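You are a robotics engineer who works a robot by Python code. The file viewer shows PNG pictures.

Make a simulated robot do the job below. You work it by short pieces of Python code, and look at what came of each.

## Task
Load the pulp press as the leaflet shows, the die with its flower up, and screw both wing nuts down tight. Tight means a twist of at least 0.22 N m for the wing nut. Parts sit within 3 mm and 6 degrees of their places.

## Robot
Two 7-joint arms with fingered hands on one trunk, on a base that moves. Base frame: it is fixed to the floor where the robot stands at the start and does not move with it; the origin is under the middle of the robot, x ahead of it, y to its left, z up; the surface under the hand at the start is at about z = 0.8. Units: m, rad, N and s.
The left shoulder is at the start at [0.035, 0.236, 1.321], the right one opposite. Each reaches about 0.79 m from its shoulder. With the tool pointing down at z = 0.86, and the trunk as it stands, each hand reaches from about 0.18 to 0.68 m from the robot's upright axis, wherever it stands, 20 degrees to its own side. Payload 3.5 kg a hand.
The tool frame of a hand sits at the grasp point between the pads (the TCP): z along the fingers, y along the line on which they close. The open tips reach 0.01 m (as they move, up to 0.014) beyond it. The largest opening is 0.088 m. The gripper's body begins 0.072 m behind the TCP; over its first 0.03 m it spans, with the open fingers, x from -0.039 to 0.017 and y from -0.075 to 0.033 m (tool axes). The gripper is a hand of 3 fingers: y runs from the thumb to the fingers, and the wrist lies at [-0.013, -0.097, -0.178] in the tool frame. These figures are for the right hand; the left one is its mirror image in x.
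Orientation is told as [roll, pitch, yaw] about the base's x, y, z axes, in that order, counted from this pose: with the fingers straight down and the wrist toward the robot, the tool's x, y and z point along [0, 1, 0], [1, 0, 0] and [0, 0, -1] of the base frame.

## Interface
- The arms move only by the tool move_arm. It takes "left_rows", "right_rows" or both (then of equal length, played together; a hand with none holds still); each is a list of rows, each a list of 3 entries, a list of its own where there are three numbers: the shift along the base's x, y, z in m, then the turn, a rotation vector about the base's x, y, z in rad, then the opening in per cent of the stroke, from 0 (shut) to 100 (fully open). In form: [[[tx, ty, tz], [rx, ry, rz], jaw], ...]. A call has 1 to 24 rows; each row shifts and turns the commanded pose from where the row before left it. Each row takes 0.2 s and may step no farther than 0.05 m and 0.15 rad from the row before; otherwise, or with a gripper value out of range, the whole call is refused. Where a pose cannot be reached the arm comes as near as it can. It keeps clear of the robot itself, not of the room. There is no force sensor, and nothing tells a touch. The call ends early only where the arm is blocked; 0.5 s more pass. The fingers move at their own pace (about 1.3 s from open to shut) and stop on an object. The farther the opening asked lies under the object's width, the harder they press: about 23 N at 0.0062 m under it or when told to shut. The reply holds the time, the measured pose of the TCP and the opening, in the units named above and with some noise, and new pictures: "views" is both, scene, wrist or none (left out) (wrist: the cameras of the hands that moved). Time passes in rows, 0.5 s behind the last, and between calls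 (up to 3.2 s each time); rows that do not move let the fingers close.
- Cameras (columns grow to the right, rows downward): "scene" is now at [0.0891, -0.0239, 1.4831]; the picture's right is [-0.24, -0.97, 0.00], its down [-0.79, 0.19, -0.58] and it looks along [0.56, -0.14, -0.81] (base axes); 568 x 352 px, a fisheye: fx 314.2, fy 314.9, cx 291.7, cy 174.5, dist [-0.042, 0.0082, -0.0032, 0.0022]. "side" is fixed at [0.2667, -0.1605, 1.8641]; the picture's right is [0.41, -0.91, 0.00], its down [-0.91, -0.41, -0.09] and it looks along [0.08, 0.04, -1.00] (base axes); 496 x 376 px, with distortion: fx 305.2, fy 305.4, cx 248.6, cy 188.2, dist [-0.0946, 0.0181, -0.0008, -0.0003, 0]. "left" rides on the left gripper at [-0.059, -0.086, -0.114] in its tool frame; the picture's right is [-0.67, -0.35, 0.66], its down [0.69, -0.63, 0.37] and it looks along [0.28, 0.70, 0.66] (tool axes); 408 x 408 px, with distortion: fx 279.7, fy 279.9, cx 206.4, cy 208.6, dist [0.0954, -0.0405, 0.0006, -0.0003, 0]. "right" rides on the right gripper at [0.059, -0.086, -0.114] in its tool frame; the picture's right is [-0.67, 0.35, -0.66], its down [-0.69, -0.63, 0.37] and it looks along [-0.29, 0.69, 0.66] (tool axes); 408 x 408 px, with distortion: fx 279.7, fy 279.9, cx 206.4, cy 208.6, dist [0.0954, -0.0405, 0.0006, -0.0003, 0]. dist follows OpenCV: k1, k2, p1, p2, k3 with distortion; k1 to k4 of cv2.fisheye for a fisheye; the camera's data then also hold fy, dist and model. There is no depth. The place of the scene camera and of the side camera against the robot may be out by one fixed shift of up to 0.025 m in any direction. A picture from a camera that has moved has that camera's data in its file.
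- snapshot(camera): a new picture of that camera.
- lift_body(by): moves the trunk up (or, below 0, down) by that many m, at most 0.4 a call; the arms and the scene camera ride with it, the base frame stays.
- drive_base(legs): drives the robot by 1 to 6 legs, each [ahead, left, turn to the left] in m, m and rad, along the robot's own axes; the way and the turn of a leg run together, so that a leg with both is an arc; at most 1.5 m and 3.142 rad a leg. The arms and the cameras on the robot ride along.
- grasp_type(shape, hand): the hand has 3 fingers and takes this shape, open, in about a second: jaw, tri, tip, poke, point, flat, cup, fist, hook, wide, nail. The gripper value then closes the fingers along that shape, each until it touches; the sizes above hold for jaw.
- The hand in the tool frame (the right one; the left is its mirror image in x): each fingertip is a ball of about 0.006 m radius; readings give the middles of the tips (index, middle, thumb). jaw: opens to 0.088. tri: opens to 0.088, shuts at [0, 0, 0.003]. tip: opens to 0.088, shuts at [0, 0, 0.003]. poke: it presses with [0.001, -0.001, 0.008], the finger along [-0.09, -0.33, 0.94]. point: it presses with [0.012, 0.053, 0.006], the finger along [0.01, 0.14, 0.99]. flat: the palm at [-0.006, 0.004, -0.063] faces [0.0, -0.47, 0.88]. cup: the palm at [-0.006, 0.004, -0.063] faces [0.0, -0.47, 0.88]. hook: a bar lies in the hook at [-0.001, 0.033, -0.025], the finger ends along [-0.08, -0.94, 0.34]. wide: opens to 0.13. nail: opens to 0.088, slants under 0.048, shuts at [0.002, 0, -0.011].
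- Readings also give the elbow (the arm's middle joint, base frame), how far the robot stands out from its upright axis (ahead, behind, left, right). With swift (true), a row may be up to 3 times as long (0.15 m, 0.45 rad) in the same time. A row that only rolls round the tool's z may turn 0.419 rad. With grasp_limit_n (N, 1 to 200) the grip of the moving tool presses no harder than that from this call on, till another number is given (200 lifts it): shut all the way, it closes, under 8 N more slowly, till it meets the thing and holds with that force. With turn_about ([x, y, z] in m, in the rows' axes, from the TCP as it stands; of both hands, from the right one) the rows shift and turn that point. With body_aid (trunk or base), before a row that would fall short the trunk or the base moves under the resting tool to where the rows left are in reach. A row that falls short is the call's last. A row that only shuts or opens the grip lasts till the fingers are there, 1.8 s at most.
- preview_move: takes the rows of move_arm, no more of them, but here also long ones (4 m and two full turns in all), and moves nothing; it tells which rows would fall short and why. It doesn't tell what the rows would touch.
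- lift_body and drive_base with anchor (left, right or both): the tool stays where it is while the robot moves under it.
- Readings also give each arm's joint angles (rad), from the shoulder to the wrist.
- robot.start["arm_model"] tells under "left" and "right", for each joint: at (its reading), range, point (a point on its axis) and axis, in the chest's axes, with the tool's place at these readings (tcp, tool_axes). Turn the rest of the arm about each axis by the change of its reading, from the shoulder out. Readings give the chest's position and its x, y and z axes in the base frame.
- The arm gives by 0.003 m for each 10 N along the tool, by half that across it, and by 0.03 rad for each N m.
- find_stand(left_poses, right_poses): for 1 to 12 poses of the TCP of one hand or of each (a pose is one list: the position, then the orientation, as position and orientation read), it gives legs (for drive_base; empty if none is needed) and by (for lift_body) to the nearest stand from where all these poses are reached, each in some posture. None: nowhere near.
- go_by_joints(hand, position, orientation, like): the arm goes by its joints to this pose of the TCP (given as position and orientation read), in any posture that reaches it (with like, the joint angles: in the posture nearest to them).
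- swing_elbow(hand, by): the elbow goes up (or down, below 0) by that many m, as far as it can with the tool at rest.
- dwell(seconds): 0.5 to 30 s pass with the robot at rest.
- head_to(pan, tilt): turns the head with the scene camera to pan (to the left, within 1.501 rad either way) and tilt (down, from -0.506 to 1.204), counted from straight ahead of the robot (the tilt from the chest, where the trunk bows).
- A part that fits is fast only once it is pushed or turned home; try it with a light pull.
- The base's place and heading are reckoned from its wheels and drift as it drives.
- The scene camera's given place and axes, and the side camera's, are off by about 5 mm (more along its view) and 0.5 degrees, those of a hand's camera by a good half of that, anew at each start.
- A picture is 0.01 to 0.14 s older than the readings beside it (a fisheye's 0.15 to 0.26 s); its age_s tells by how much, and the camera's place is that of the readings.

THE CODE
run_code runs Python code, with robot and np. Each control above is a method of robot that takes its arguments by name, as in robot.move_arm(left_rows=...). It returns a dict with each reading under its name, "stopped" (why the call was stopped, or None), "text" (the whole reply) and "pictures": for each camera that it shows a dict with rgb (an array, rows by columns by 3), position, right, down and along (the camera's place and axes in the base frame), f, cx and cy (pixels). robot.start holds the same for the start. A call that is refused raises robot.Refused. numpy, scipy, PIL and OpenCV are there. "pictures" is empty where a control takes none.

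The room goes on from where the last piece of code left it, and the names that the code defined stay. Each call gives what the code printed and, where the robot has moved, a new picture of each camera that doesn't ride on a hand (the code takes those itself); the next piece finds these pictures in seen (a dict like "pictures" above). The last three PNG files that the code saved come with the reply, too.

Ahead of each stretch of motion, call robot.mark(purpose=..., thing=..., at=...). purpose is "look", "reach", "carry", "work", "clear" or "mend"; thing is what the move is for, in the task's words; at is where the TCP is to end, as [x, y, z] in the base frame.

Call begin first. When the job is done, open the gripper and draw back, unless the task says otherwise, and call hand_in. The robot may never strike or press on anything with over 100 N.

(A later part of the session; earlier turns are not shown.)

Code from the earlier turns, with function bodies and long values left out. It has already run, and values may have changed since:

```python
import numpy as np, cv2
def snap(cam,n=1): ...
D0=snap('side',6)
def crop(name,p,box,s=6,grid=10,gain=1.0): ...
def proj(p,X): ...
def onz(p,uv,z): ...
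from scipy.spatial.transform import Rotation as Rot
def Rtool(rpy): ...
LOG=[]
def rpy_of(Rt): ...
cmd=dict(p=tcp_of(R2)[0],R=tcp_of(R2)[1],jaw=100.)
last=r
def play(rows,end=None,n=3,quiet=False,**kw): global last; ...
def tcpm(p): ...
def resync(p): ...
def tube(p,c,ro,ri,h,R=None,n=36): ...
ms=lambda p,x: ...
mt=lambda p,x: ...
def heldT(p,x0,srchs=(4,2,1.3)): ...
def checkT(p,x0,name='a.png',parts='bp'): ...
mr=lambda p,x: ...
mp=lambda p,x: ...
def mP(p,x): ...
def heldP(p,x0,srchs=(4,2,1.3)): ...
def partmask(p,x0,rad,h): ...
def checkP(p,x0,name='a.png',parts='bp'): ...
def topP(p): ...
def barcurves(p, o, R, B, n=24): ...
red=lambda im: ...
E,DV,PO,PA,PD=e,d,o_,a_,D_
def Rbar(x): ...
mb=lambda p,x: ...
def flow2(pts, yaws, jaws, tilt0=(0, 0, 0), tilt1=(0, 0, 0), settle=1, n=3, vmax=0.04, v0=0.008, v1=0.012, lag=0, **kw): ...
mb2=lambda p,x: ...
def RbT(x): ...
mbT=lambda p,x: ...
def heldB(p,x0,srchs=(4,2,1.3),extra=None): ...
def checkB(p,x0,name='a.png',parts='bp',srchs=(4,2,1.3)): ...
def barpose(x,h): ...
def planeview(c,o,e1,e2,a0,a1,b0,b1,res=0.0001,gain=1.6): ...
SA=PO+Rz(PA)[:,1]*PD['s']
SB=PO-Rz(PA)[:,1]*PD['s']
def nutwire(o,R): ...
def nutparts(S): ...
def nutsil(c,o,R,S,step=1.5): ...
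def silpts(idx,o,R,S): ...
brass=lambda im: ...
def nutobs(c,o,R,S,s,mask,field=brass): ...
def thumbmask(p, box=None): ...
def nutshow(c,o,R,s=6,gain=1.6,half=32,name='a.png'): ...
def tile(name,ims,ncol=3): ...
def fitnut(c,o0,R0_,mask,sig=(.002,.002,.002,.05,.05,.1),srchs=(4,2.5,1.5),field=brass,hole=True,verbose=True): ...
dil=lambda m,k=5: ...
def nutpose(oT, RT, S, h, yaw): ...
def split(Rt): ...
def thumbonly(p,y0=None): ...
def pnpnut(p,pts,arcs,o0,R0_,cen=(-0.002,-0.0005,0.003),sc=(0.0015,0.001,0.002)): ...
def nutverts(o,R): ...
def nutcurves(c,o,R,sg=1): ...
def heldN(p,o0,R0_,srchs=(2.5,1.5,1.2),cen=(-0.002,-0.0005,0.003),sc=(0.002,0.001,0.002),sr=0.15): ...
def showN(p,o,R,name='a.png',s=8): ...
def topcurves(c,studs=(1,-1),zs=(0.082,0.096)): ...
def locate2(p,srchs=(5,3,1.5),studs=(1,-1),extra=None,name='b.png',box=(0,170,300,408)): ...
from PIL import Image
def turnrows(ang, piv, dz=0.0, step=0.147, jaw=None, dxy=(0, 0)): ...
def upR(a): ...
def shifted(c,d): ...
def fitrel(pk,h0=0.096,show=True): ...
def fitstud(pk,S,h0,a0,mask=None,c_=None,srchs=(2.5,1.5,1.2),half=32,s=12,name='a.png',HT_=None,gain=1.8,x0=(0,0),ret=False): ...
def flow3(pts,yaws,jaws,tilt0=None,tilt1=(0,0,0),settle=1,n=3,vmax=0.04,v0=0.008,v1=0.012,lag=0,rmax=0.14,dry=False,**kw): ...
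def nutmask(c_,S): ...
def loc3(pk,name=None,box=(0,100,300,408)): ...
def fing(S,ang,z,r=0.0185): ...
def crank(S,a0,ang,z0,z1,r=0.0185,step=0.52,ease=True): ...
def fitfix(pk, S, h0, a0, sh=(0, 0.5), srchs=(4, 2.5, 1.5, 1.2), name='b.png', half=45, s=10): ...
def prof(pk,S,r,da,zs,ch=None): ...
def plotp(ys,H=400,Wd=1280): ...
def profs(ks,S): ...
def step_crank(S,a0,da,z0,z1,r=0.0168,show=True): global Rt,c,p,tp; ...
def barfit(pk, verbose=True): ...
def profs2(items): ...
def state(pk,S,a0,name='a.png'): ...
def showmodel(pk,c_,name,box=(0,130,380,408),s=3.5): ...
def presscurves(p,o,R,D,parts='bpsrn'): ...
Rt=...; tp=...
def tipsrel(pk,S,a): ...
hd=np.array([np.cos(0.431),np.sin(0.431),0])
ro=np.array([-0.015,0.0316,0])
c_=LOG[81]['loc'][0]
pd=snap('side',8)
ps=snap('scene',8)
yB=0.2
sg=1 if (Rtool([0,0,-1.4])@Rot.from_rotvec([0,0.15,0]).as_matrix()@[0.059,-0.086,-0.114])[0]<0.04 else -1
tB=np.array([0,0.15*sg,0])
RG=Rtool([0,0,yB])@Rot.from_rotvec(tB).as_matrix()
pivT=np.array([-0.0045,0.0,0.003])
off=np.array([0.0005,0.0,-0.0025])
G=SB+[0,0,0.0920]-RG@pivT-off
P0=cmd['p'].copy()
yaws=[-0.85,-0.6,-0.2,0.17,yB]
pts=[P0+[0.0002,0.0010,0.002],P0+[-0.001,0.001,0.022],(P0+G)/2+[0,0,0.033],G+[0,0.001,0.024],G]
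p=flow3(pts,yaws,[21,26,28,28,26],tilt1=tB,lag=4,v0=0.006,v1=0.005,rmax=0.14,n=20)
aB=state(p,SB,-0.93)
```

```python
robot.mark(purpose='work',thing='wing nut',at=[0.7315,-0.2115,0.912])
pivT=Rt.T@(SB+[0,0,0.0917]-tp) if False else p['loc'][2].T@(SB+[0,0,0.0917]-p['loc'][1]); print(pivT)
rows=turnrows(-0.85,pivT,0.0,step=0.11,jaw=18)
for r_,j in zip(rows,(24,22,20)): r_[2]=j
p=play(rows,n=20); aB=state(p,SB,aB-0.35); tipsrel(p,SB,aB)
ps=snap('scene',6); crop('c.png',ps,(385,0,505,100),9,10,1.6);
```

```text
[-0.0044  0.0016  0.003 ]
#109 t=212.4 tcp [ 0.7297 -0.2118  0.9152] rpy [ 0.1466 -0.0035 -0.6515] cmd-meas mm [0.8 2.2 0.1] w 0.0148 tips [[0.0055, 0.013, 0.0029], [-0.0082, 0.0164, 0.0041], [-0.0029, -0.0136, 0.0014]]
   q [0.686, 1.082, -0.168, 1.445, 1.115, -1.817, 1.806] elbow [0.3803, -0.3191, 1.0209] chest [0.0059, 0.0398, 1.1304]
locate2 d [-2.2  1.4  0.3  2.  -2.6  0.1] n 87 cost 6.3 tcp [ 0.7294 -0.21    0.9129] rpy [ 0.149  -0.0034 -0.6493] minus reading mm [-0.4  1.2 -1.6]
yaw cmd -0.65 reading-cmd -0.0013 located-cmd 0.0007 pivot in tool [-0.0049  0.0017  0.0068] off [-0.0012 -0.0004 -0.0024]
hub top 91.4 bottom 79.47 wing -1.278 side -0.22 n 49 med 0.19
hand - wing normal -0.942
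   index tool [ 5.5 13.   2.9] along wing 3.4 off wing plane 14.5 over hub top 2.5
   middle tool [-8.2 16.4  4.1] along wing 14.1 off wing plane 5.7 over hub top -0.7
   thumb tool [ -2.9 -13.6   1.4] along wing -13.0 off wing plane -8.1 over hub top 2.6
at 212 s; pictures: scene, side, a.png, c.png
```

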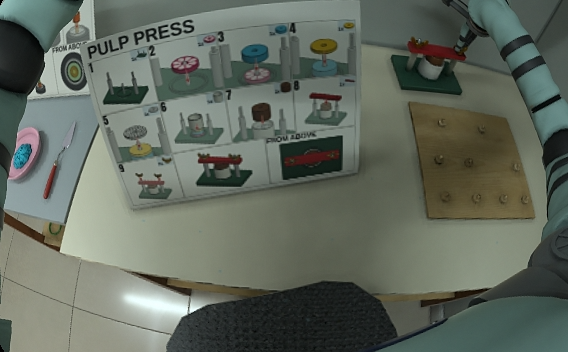

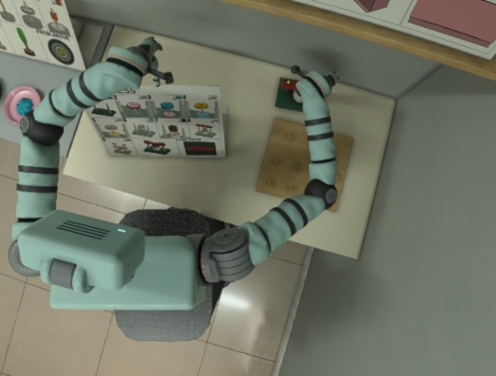

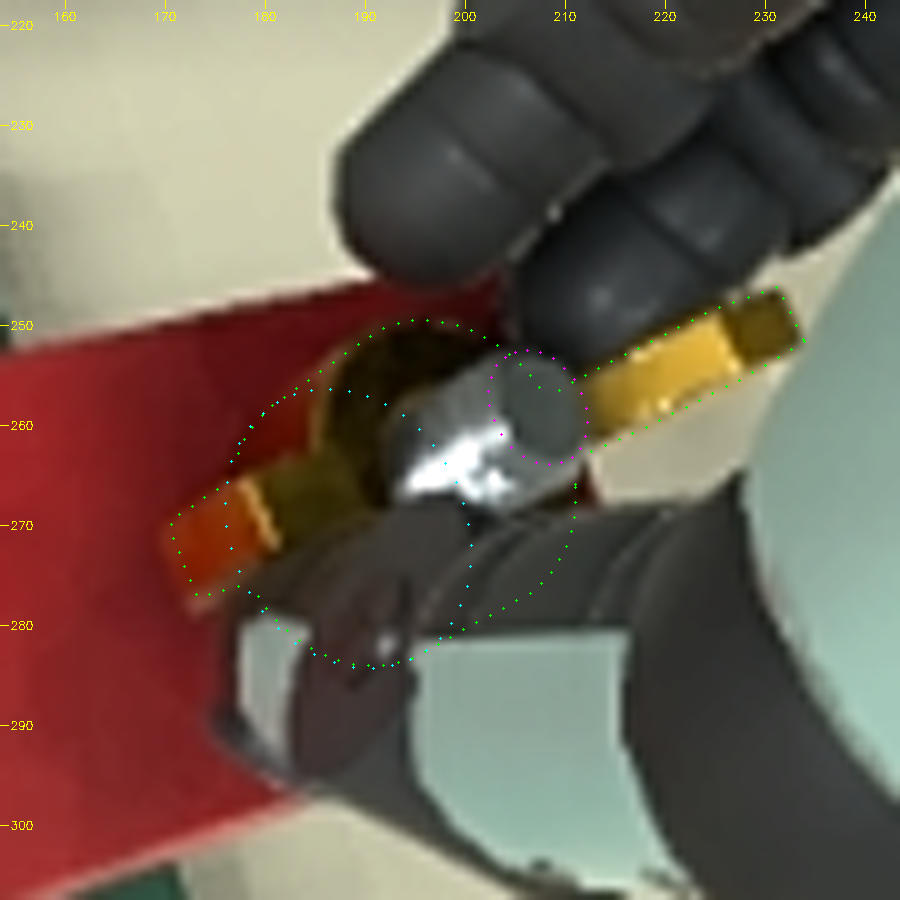

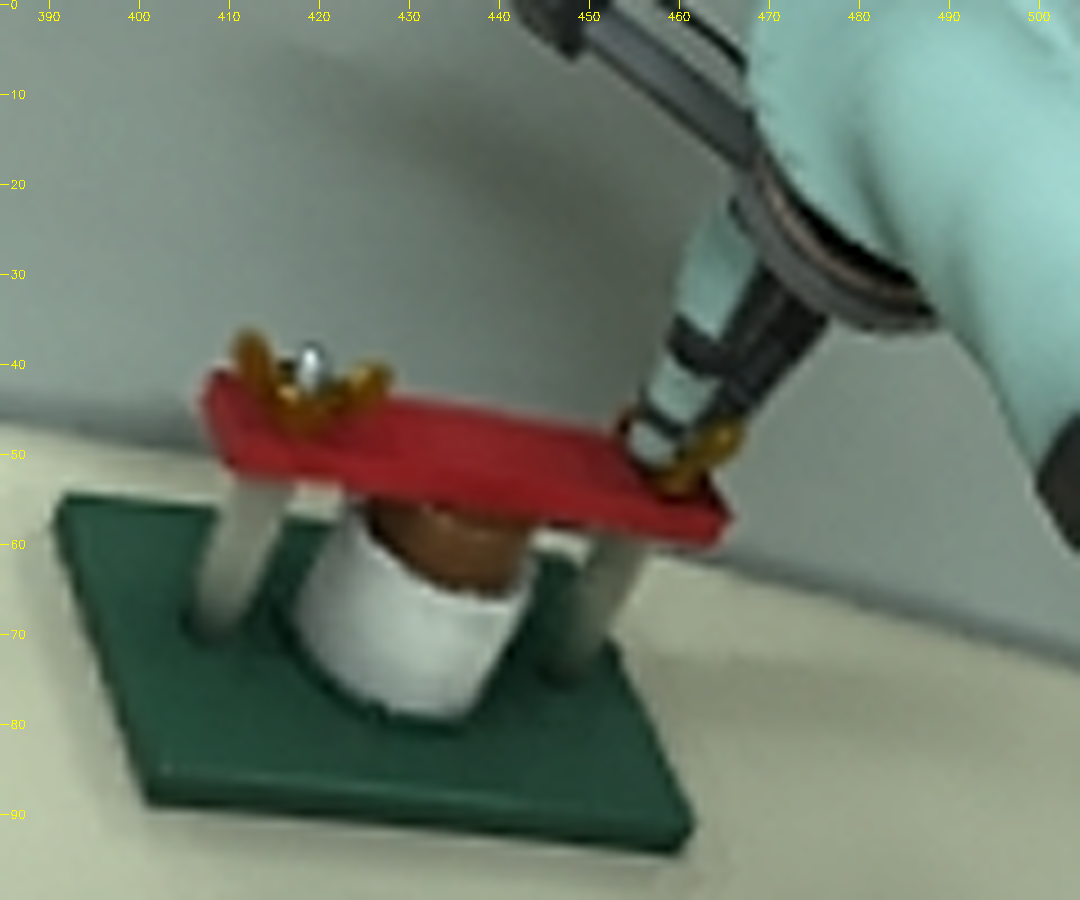

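```python
robot.mark(purpose='work',thing='wing nut',at=[0.7305,-0.2115,0.9125])
p=play(turnrows(-0.33,pivT,0.0,step=0.085,jaw=18),n=20); aB=state(p,SB,aB-0.15); tipsrel(p,SB,aB)
ps=snap('scene',6); crop('c.png',ps,(385,0,505,100),9,10,1.6);
```

```text
#110 t=213.6 tcp [ 0.7325 -0.213   0.9136] rpy [ 0.1454 -0.0018 -0.9796] cmd-meas mm [-0.6  2.9  1.7] w 0.0153 tips [[0.0055, 0.013, 0.0029], [-0.0082, 0.0164, 0.0041], [-0.0042, -0.0148, 0.0022]]
   q [0.791, 0.988, -0.192, 1.358, 1.091, -2.108, 2.187] elbow [0.3957, -0.2851, 1.017] chest [0.0062, 0.04, 1.1304]
locate2 d [-0.8  1.9 -1.4  2.2 -3.3 -0.1] n 84 cost 5.2 tcp [ 0.7314 -0.2109  0.9131] rpy [ 0.1481 -0.0014 -0.9768] minus reading mm [-1.4  0.9 -0.9]
yaw cmd -0.98 reading-cmd 0.0012 located-cmd 0.0032 pivot in tool [-0.0053  0.0009  0.0069] off [-0.0005 -0.0008 -0.0022]
hub top 91.5 bottom 79.57 wing -1.535 side 0.33 n 27 med 0.1
hand - wing normal -1.013
   index tool [ 5.5 13.   2.9] along wing 4.9 off wing plane 14.9 over hub top 2.6
   middle tool [-8.2 16.4  4.1] along wing 14.9 off wing plane 5.4 over hub top -0.6
   thumb tool [ -4.2 -14.8   2.2] along wing -13.5 off wing plane -8.0 over hub top 1.8
at 214 s; pictures: scene, side, a.png, c.png
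```

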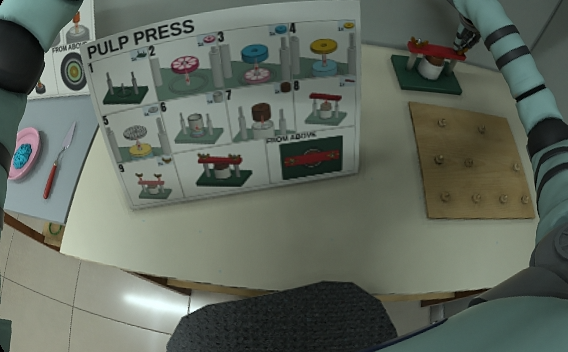

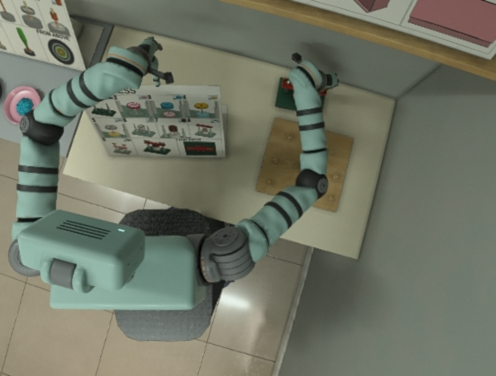

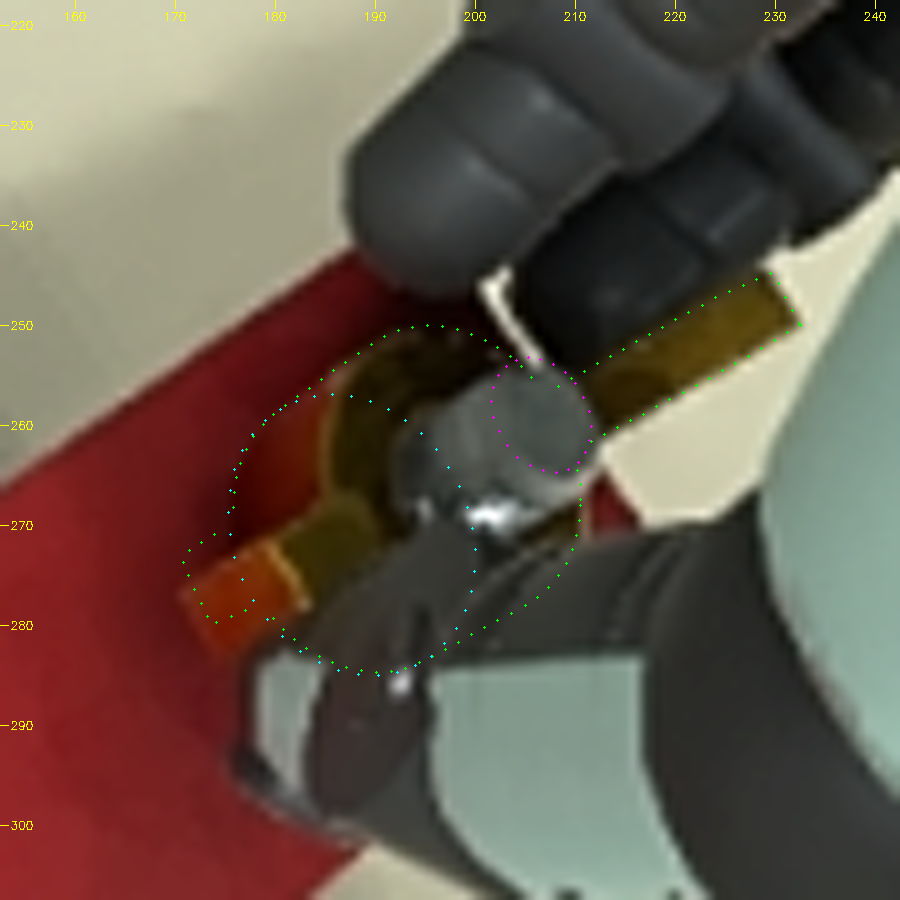

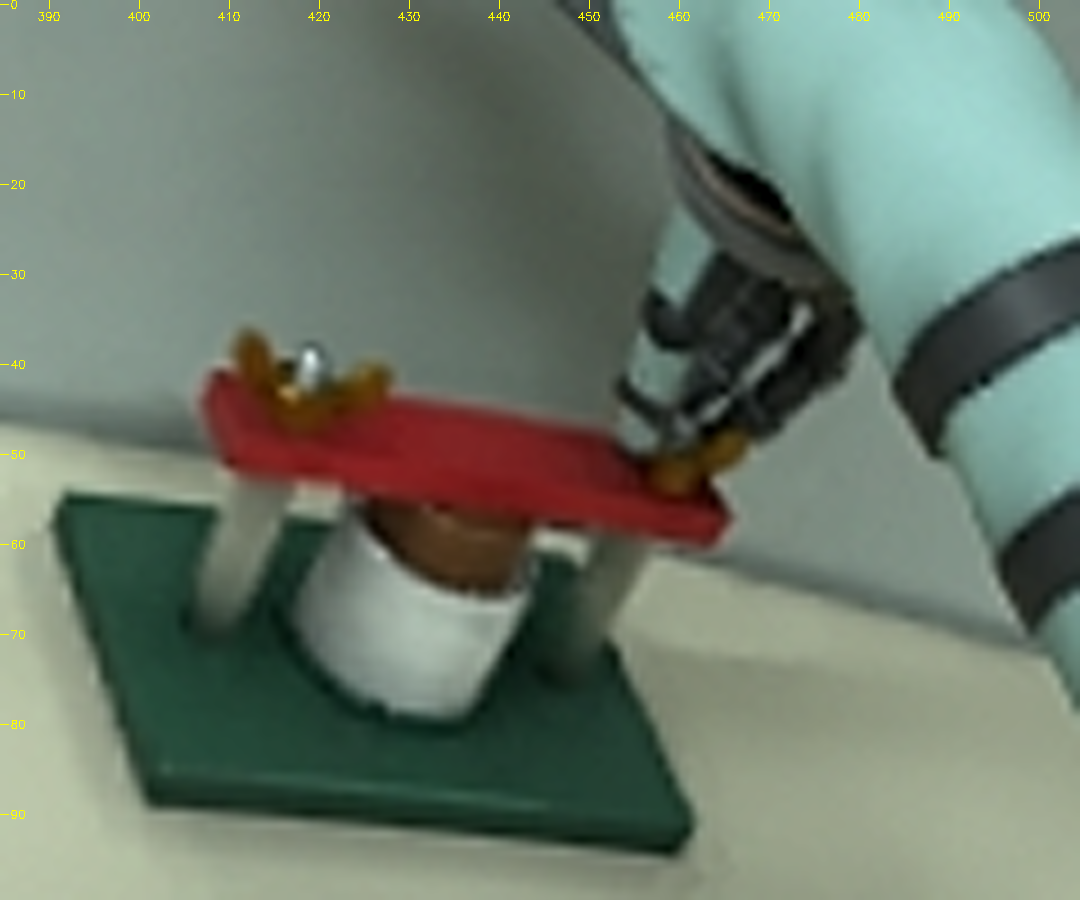

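```python
robot.mark(purpose='work',thing='wing nut',at=[0.7318,-0.2125,0.9128])
rows=turnrows(-0.30,pivT,0.0,step=0.075,jaw=18); t=robot.preview_move(right_rows=rows)['text']; print(t)
if t.startswith('every'):
    p=play(rows,n=20); aB=state(p,SB,aB-0.12); tipsrel(p,SB,aB)
    ps=snap('scene',6); crop('c.png',ps,(385,0,505,100),9,10,1.6); print(last['stands out'],last["right joints allow a turn about the tool's z of"])
```

```text
every row is in reach
right fingertips at the last pose, as now bent (base frame): [[0.741, -0.223, 0.911], [0.73, -0.23, 0.908], [0.725, -0.198, 0.911]]
#111 t=214.6 tcp [ 0.7331 -0.2124  0.915 ] rpy [ 0.1455  0.0039 -1.2699] cmd-meas mm [-0.4  1.3  0.3] w 0.0153 tips [[0.0055, 0.013, 0.0029], [-0.0078, 0.0179, 0.0044], [-0.0048, -0.015, 0.0024]]
   q [0.888, 0.883, -0.164, 1.223, 1.084, -2.358, 2.501] elbow [0.4129, -0.2501, 1.0131] chest [0.0078, 0.0406, 1.1321]
locate2 d [-0.4  2.4  0.4  2.  -4.5  0.6] n 72 cost 6.2 tcp [ 0.7322 -0.2111  0.9131] rpy [ 0.1495  0.0051 -1.2672] minus reading mm [-0.8  1.5 -1.2]
yaw cmd -1.28 reading-cmd 0.0105 located-cmd 0.0128 pivot in tool [-0.0056  0.0017  0.0069] off [-0.0005 -0.0001 -0.0022]
hub top 91.48 bottom 79.55 wing -1.682 side -0.61 n 47 med 0.13
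hand - wing normal -1.156
   index tool [ 5.5 13.   2.9] along wing 6.2 off wing plane 14.1 over hub top 2.5
   middle tool [-7.8 17.9  4.4] along wing 15.8 off wing plane 4.2 over hub top -1.0
   thumb tool [ -4.8 -15.    2.4] along wing -15.3 off wing plane -6.6 over hub top 1.6
[0.652, 0.263, 0.298, 0.581] [0.698, -2.793]
at 215 s; pictures: scene, side, a.png, c.png
```

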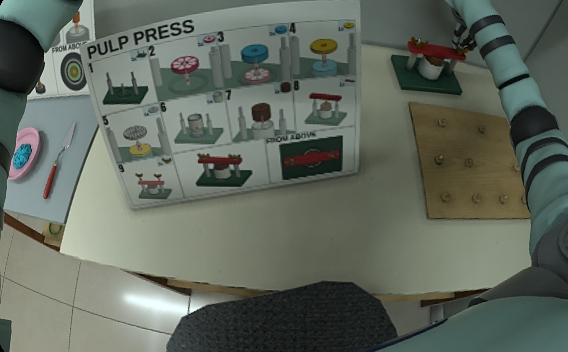

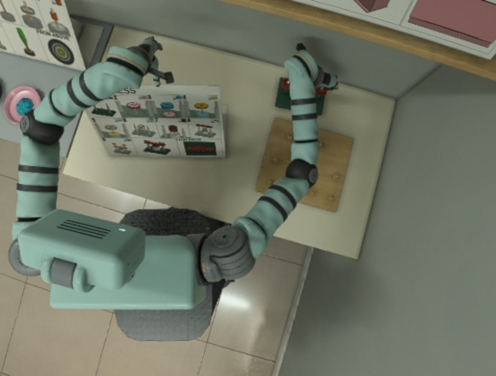

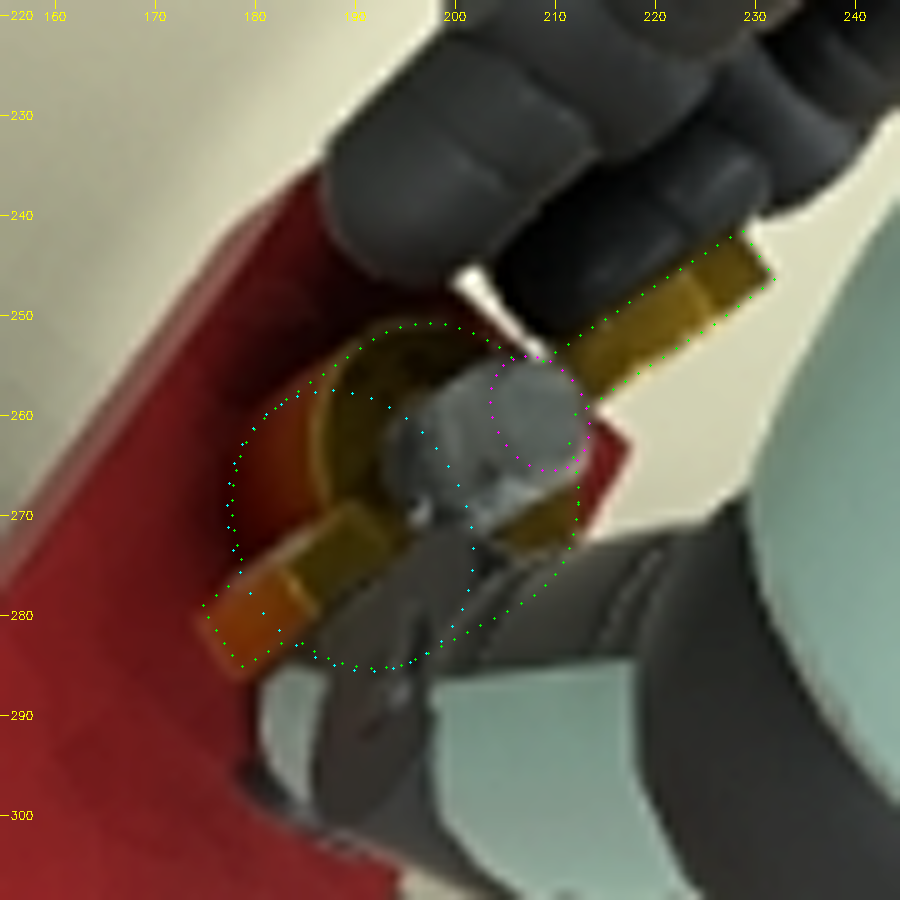

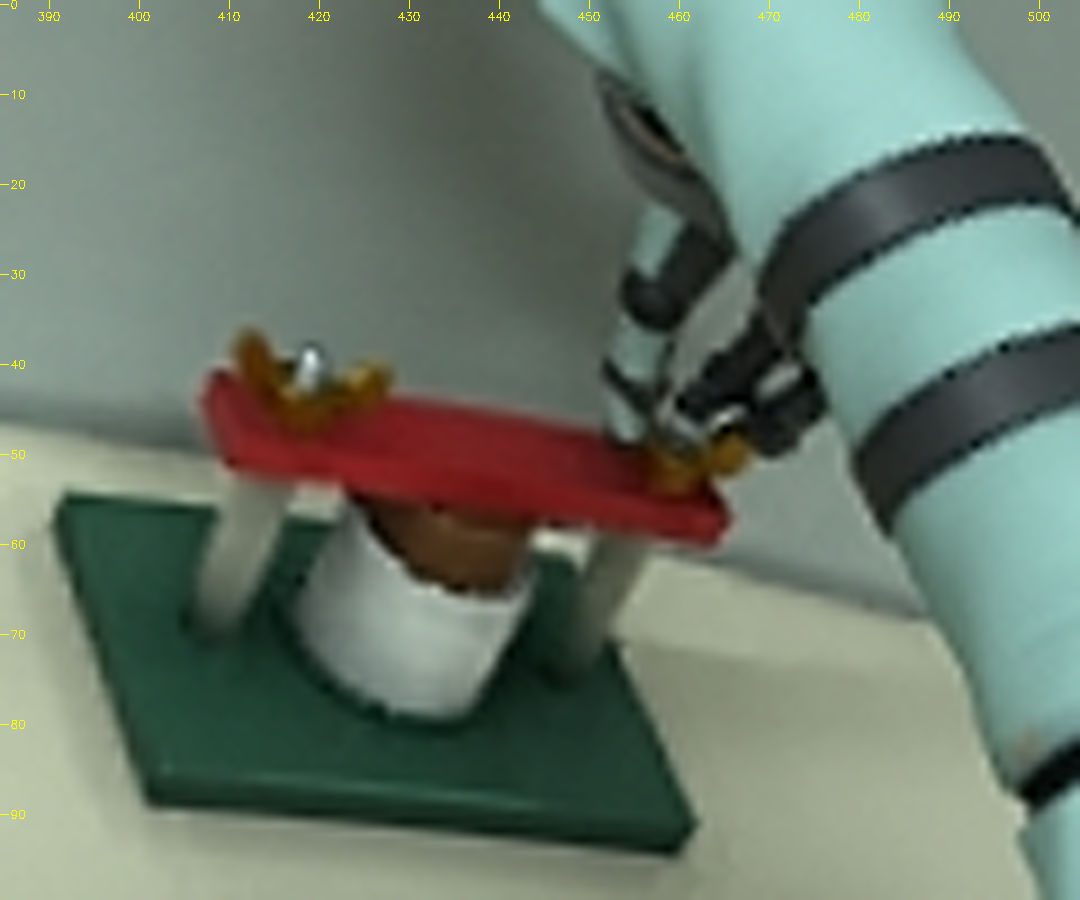

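```python
P0=cmd['p'].copy(); END=np.array([0.585,-0.25,0.985])
robot.mark(purpose='clear',thing='wing nut',at=[float(v) for v in END])
pts=[P0+[-0.0005,0.0013,0.002],P0+[-0.002,0.002,0.024],P0+[-0.045,-0.008,0.055],END]; yaws=[-1.0,-0.75,-0.35,0.3]
flow3(pts,yaws,[21,27,55,100],tilt1=(0,0,0),lag=4,v0=0.006,v1=0.012,rmax=0.14,dry=True)
p=flow3(pts,yaws,[21,27,55,100],tilt1=(0,0,0),lag=4,v0=0.006,v1=0.012,rmax=0.14,n=20,settle=2)
c,tp,Rt=loc3(p); barfit(p)
hA,aA=fitfix(p,SA,0.0908,-1.541,name=None); hB,aB=fitfix(p,SB,0.0908,-1.682,name=None)
u=proj(c,PO+[0,0,0.05]); crop('a.png',p,(u[0]-115,u[1]-100,u[0]+115,u[1]+100),5,10,1.4)
ps=snap('scene',12); crop('c.png',ps,(385,20,480,100),11,10,1.6); print(last['text'])
```

```text
[ 0.733 -0.21   0.916] [ 0.15  0.   -1.14] 19 [ 0.85  0.93 -0.18  1.27  1.07 -2.22  2.34] 0.0 [ 0.408 -0.261  1.014]
[ 0.732 -0.21   0.917] [ 0.15  0.   -1.  ] 21 [ 0.81  0.97 -0.18  1.33  1.08 -2.11  2.19] 0.0 [ 0.401 -0.277  1.016]
[ 0.732 -0.209  0.925] [ 0.15  0.   -0.86] 24 [ 0.77  1.02 -0.17  1.38  1.1  -2.02  2.04] 0.0 [ 0.396 -0.291  1.02 ]
[ 0.73  -0.209  0.941] [ 0.15  0.   -0.73] 28 [ 0.75  1.06 -0.14  1.42  1.14 -1.95  1.89] 0.0 [ 0.392 -0.303  1.027]
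[ 0.721 -0.211  0.953] [ 0.12  0.   -0.59] 36 [ 0.71  1.11 -0.1   1.48  1.2  -1.92  1.75] 0.0 [ 0.385 -0.317  1.033]
[ 0.703 -0.215  0.965] [ 0.1   0.   -0.45] 47 [ 0.63  1.16 -0.04  1.57  1.28 -1.9   1.63] 0.0 [ 0.372 -0.337  1.038]
[ 0.683 -0.22   0.972] [ 0.07  0.   -0.32] 57 [ 0.54  1.2   0.04  1.65  1.36 -1.87  1.49] 0.0 [ 0.357 -0.355  1.04 ]
[ 0.665 -0.225  0.976] [ 0.05  0.   -0.18] 67 [ 0.44  1.22  0.13  1.72  1.42 -1.83  1.35] 0.0 [ 0.341 -0.37   1.041]
[ 0.644 -0.231  0.98 ] [ 0.02  0.   -0.04] 77 [ 0.34  1.23  0.25  1.78  1.48 -1.81  1.2 ] 0.0 [ 0.325 -0.382  1.038]
[ 0.622 -0.238  0.983] [0.  0.  0.1] 86 [ 0.24  1.22  0.37  1.85  1.55 -1.81  1.05] 0.0 [ 0.307 -0.393  1.032]
[ 0.6   -0.245  0.985] [0.   0.   0.22] 95 [ 0.14  1.18  0.49  1.9   1.64 -1.82  0.91] 0.0 [ 0.289 -0.4    1.022]
[ 0.585 -0.25   0.985] [0.  0.  0.3] 100 [ 0.09  1.15  0.57  1.93  1.69 -1.83  0.82] 0.0 [ 0.277 -0.405  1.015]
12 rows 12
#112 t=217.5 tcp [ 0.5829 -0.2507  0.984 ] rpy [ 0.0005 -0.0042  0.304 ] cmd-meas mm [2.1 0.7 1. ] w 0.0871 tips [[0.0053, 0.0475, 0.0032], [-0.01, 0.0497, 0.0033], [0.0001, -0.0505, 0.0008]]
   q [0.016, 1.223, 0.569, 1.948, 1.702, -1.735, 0.826] elbow [0.2697, -0.4193, 1.034] chest [0.0047, 0.0391, 1.1289]
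locate2 d [ 0.7 -0.1  0.3 -0.2 -0.6 -2. ] n 145 cost 3.5 tcp [ 0.5835 -0.2511  0.9843] rpy [-0.0006 -0.0031  0.3054] minus reading mm [ 0.6  0.3 -0.1]
cam [ 0.15 -0.06 -0.38 -0.17 -0.06  0.77] bar dz mm -0.27 tilt 0.0004 side 0.08 n base 70 n bar 74
hub top 90.71 bottom 78.78 wing -1.508 side -0.1 n 74 med 0.31
hub top 90.7 bottom 78.77 wing -1.673 side -0.01 n 34 med 0.21
clock: 217.5
left_position: [0.5158, 0.2135, 1.1145]
left_orientation: [0.002, 0.005, 0.43]
left_grip_width: 0.0876
left_shape: jaw
left_fingertips: [[-0.0057, 0.049, 0.0021], [0.0091, 0.051, 0.003], [-0.0002, -0.0504, 0.0011]]
left_joint angles: [1.796, 0.374, -0.859, 1.374, 1.726, -2.262, 1.981]
left_elbow: [0.2462, 0.3811, 1.1784]
right_position: [0.5828, -0.2521, 0.9847]
right_orientation: [0.0, -0.003, 0.304]
right_grip_width: 0.0871
right_shape: jaw
right_fingertips: [[0.0053, 0.0475, 0.0032], [-0.01, 0.0497, 0.0033], [0.0001, -0.0505, 0.0008]]
right_joint angles: [0.016, 1.223, 0.569, 1.948, 1.702, -1.735, 0.826]
right_elbow: [0.2697, -0.4193, 1.034]
right joints allow a turn about the tool's z of: [1.396, -1.571]
trunk travel left (down, up): [-0.208, 0.246]
robot x, y, heading: [-0.015, 0.0316, 0.431]
stands out: [0.622, 0.263, 0.298, 0.595]
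chest position: [0.0047, 0.0391, 1.1289]
chest axes: [[0.897, 0.4104, -0.1643], [-0.4158, 0.9094, 0.0019], [0.1503, 0.0666, 0.9864]]
head pan, tilt: [-0.239, 0.934]
at 218 s; pictures: scene, side, a.png, c.png
```

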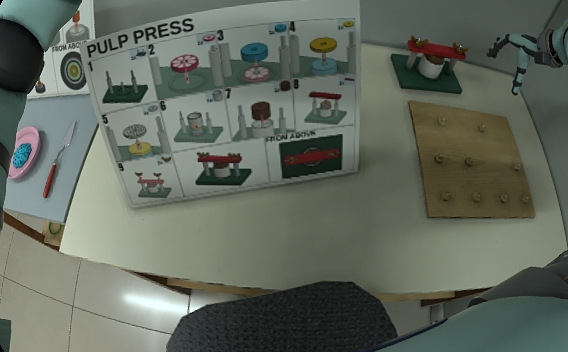

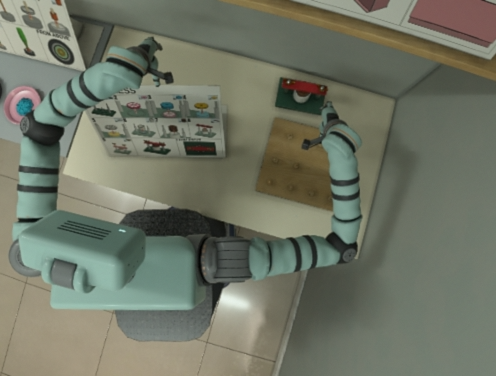

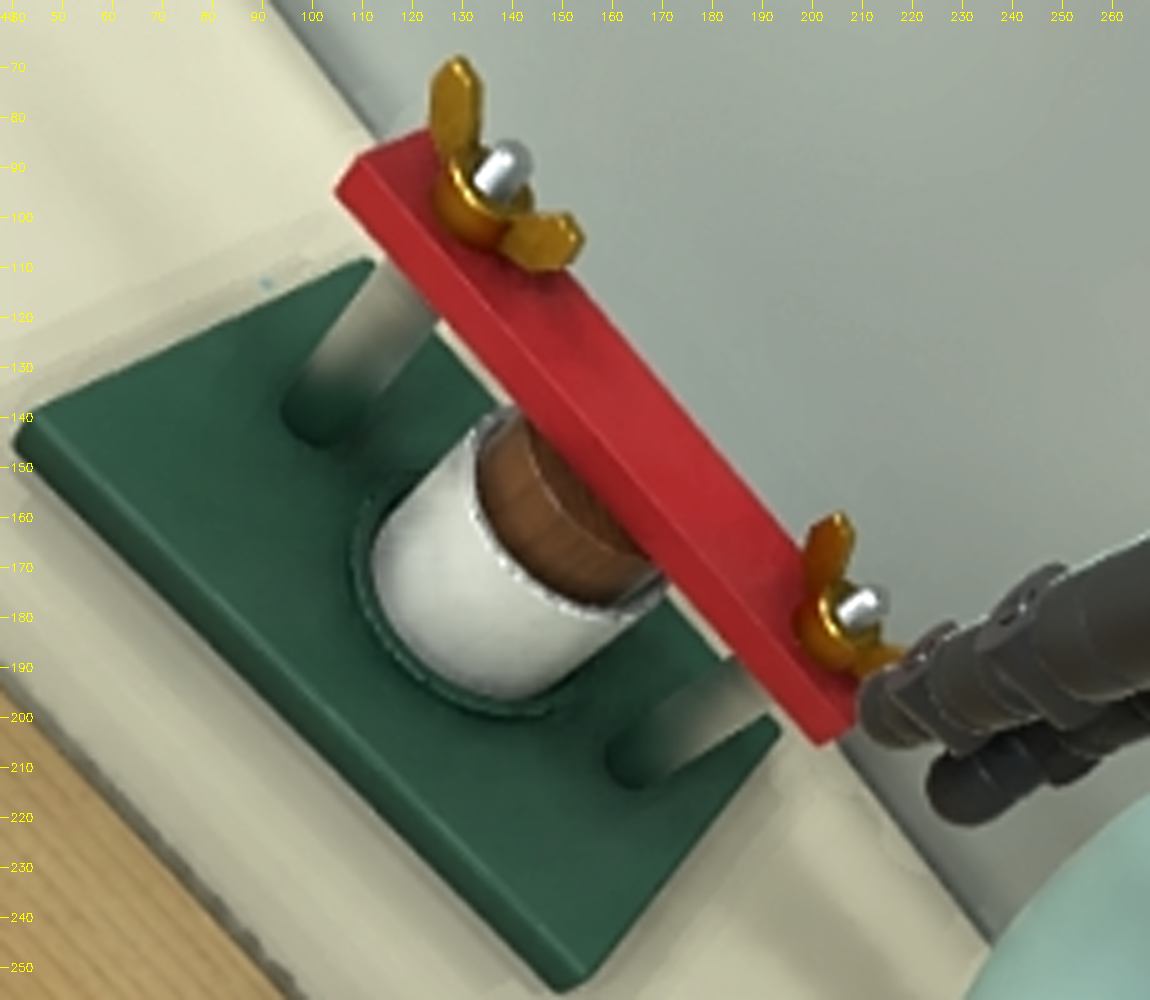

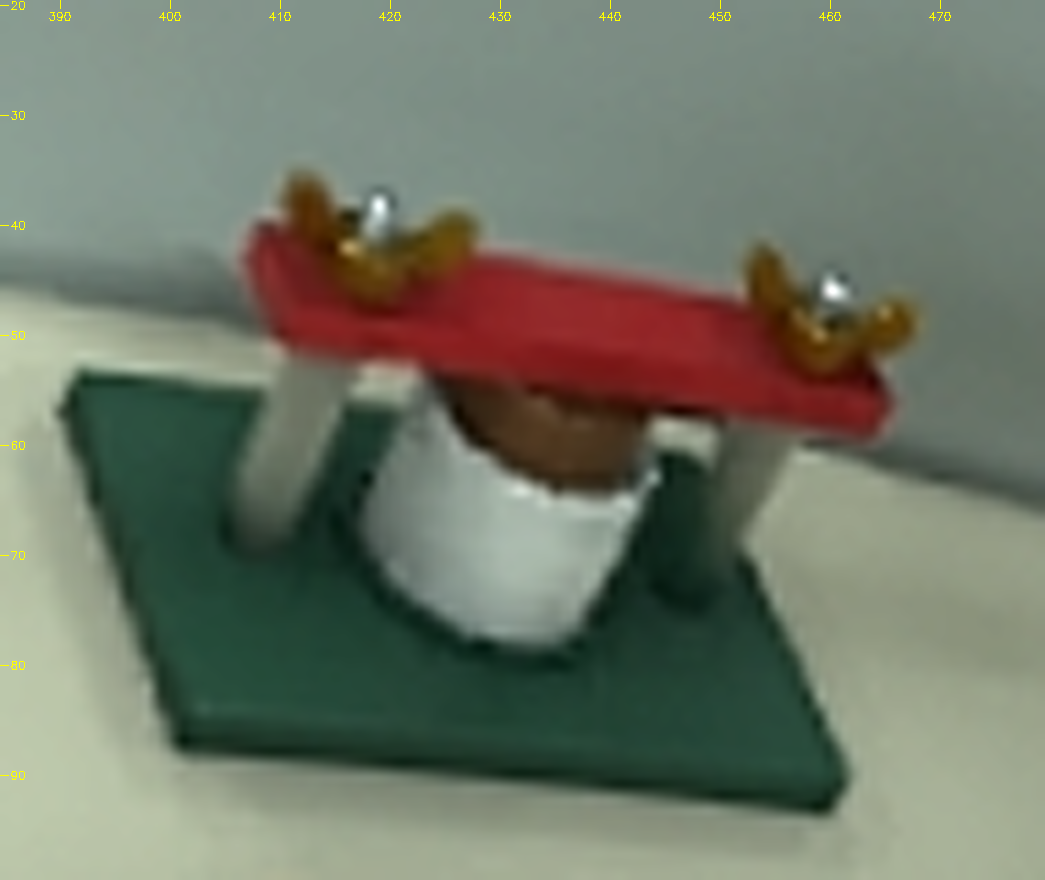

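```python
pd=snap('side',8)
a=cv2.resize(D0['rgb'],None,fx=2,fy=2,interpolation=cv2.INTER_CUBIC); b=cv2.resize(pd['rgb'],None,fx=2,fy=2,interpolation=cv2.INTER_CUBIC)
Image.fromarray(np.hstack([a,b])).save('a.png')
g=lambda im:cv2.cvtColor(im,cv2.COLOR_RGB2GRAY).astype(np.float32)
for nm,(x0,y0,x1,y1) in {'press front edge':(270,100,330,118),'tray left side':(250,140,272,198),'leaflet':(130,135,230,160)}.items():
    T=g(D0['rgb'])[y0:y1,x0:x1]; I=g(pd['rgb'])[y0-5:y1+5,x0-5:x1+5]; r=cv2.matchTemplate(I,T,cv2.TM_CCOEFF_NORMED); j=np.unravel_index(r.argmax(),r.shape); print(nm,'shift px',j[1]-5,j[0]-5,'corr',round(float(r.max()),2))
```

```text
press front edge shift px -1 1 corr 0.72
tray left side shift px -1 1 corr 0.78
leaflet shift px 0 0 corr 0.89
at 218 s; pictures: a.png
```

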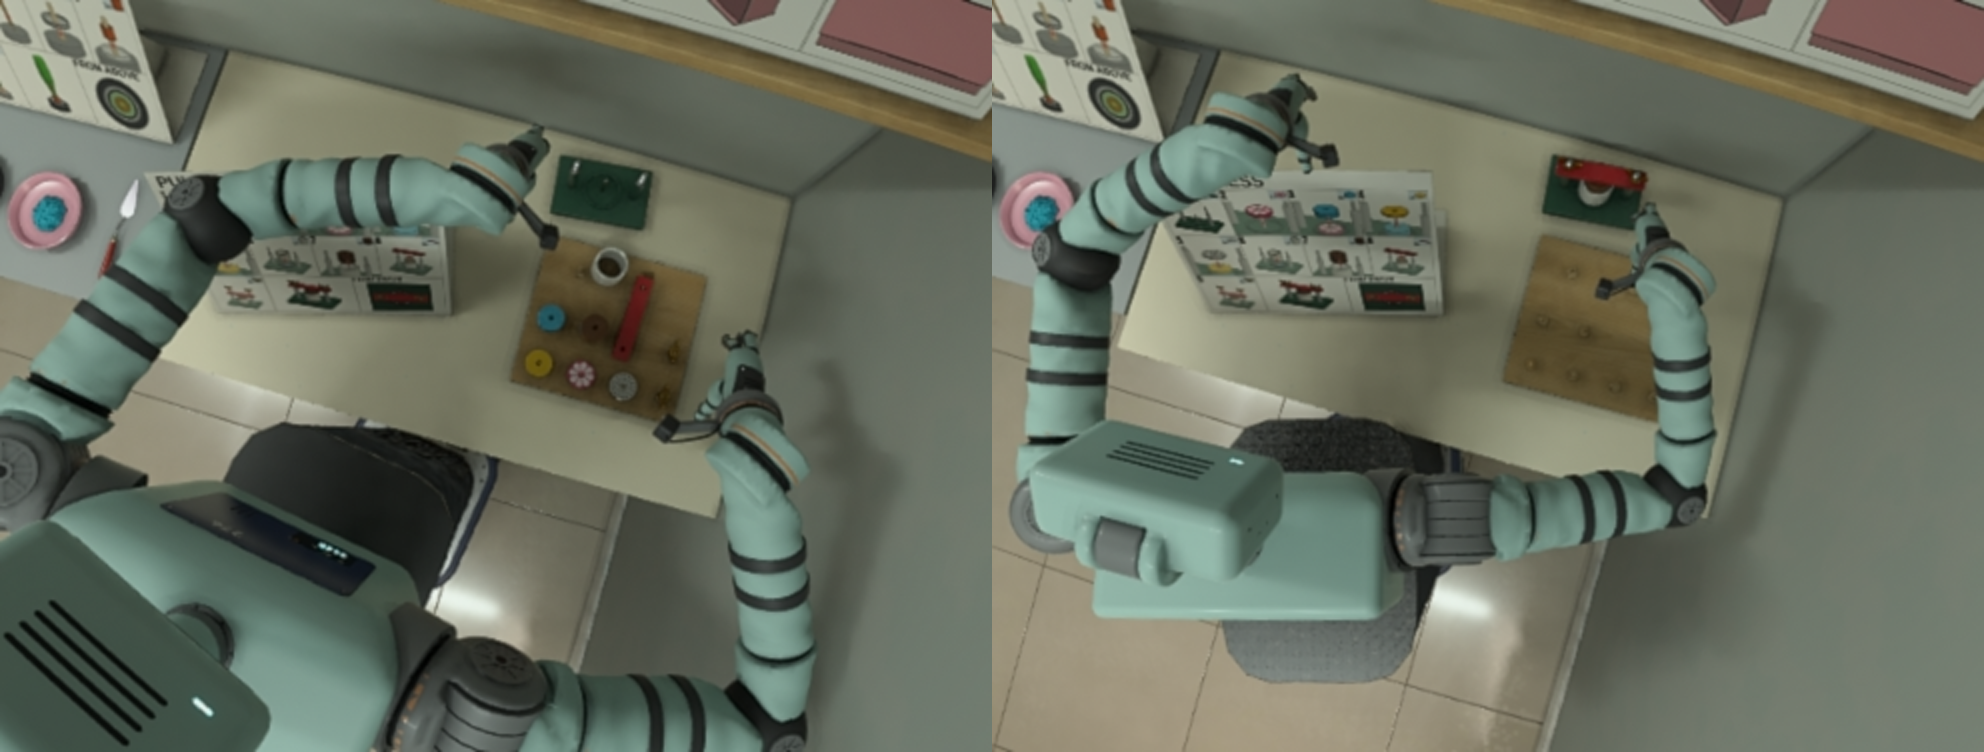

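Request:
hand_in()

```text
Handed in.
```

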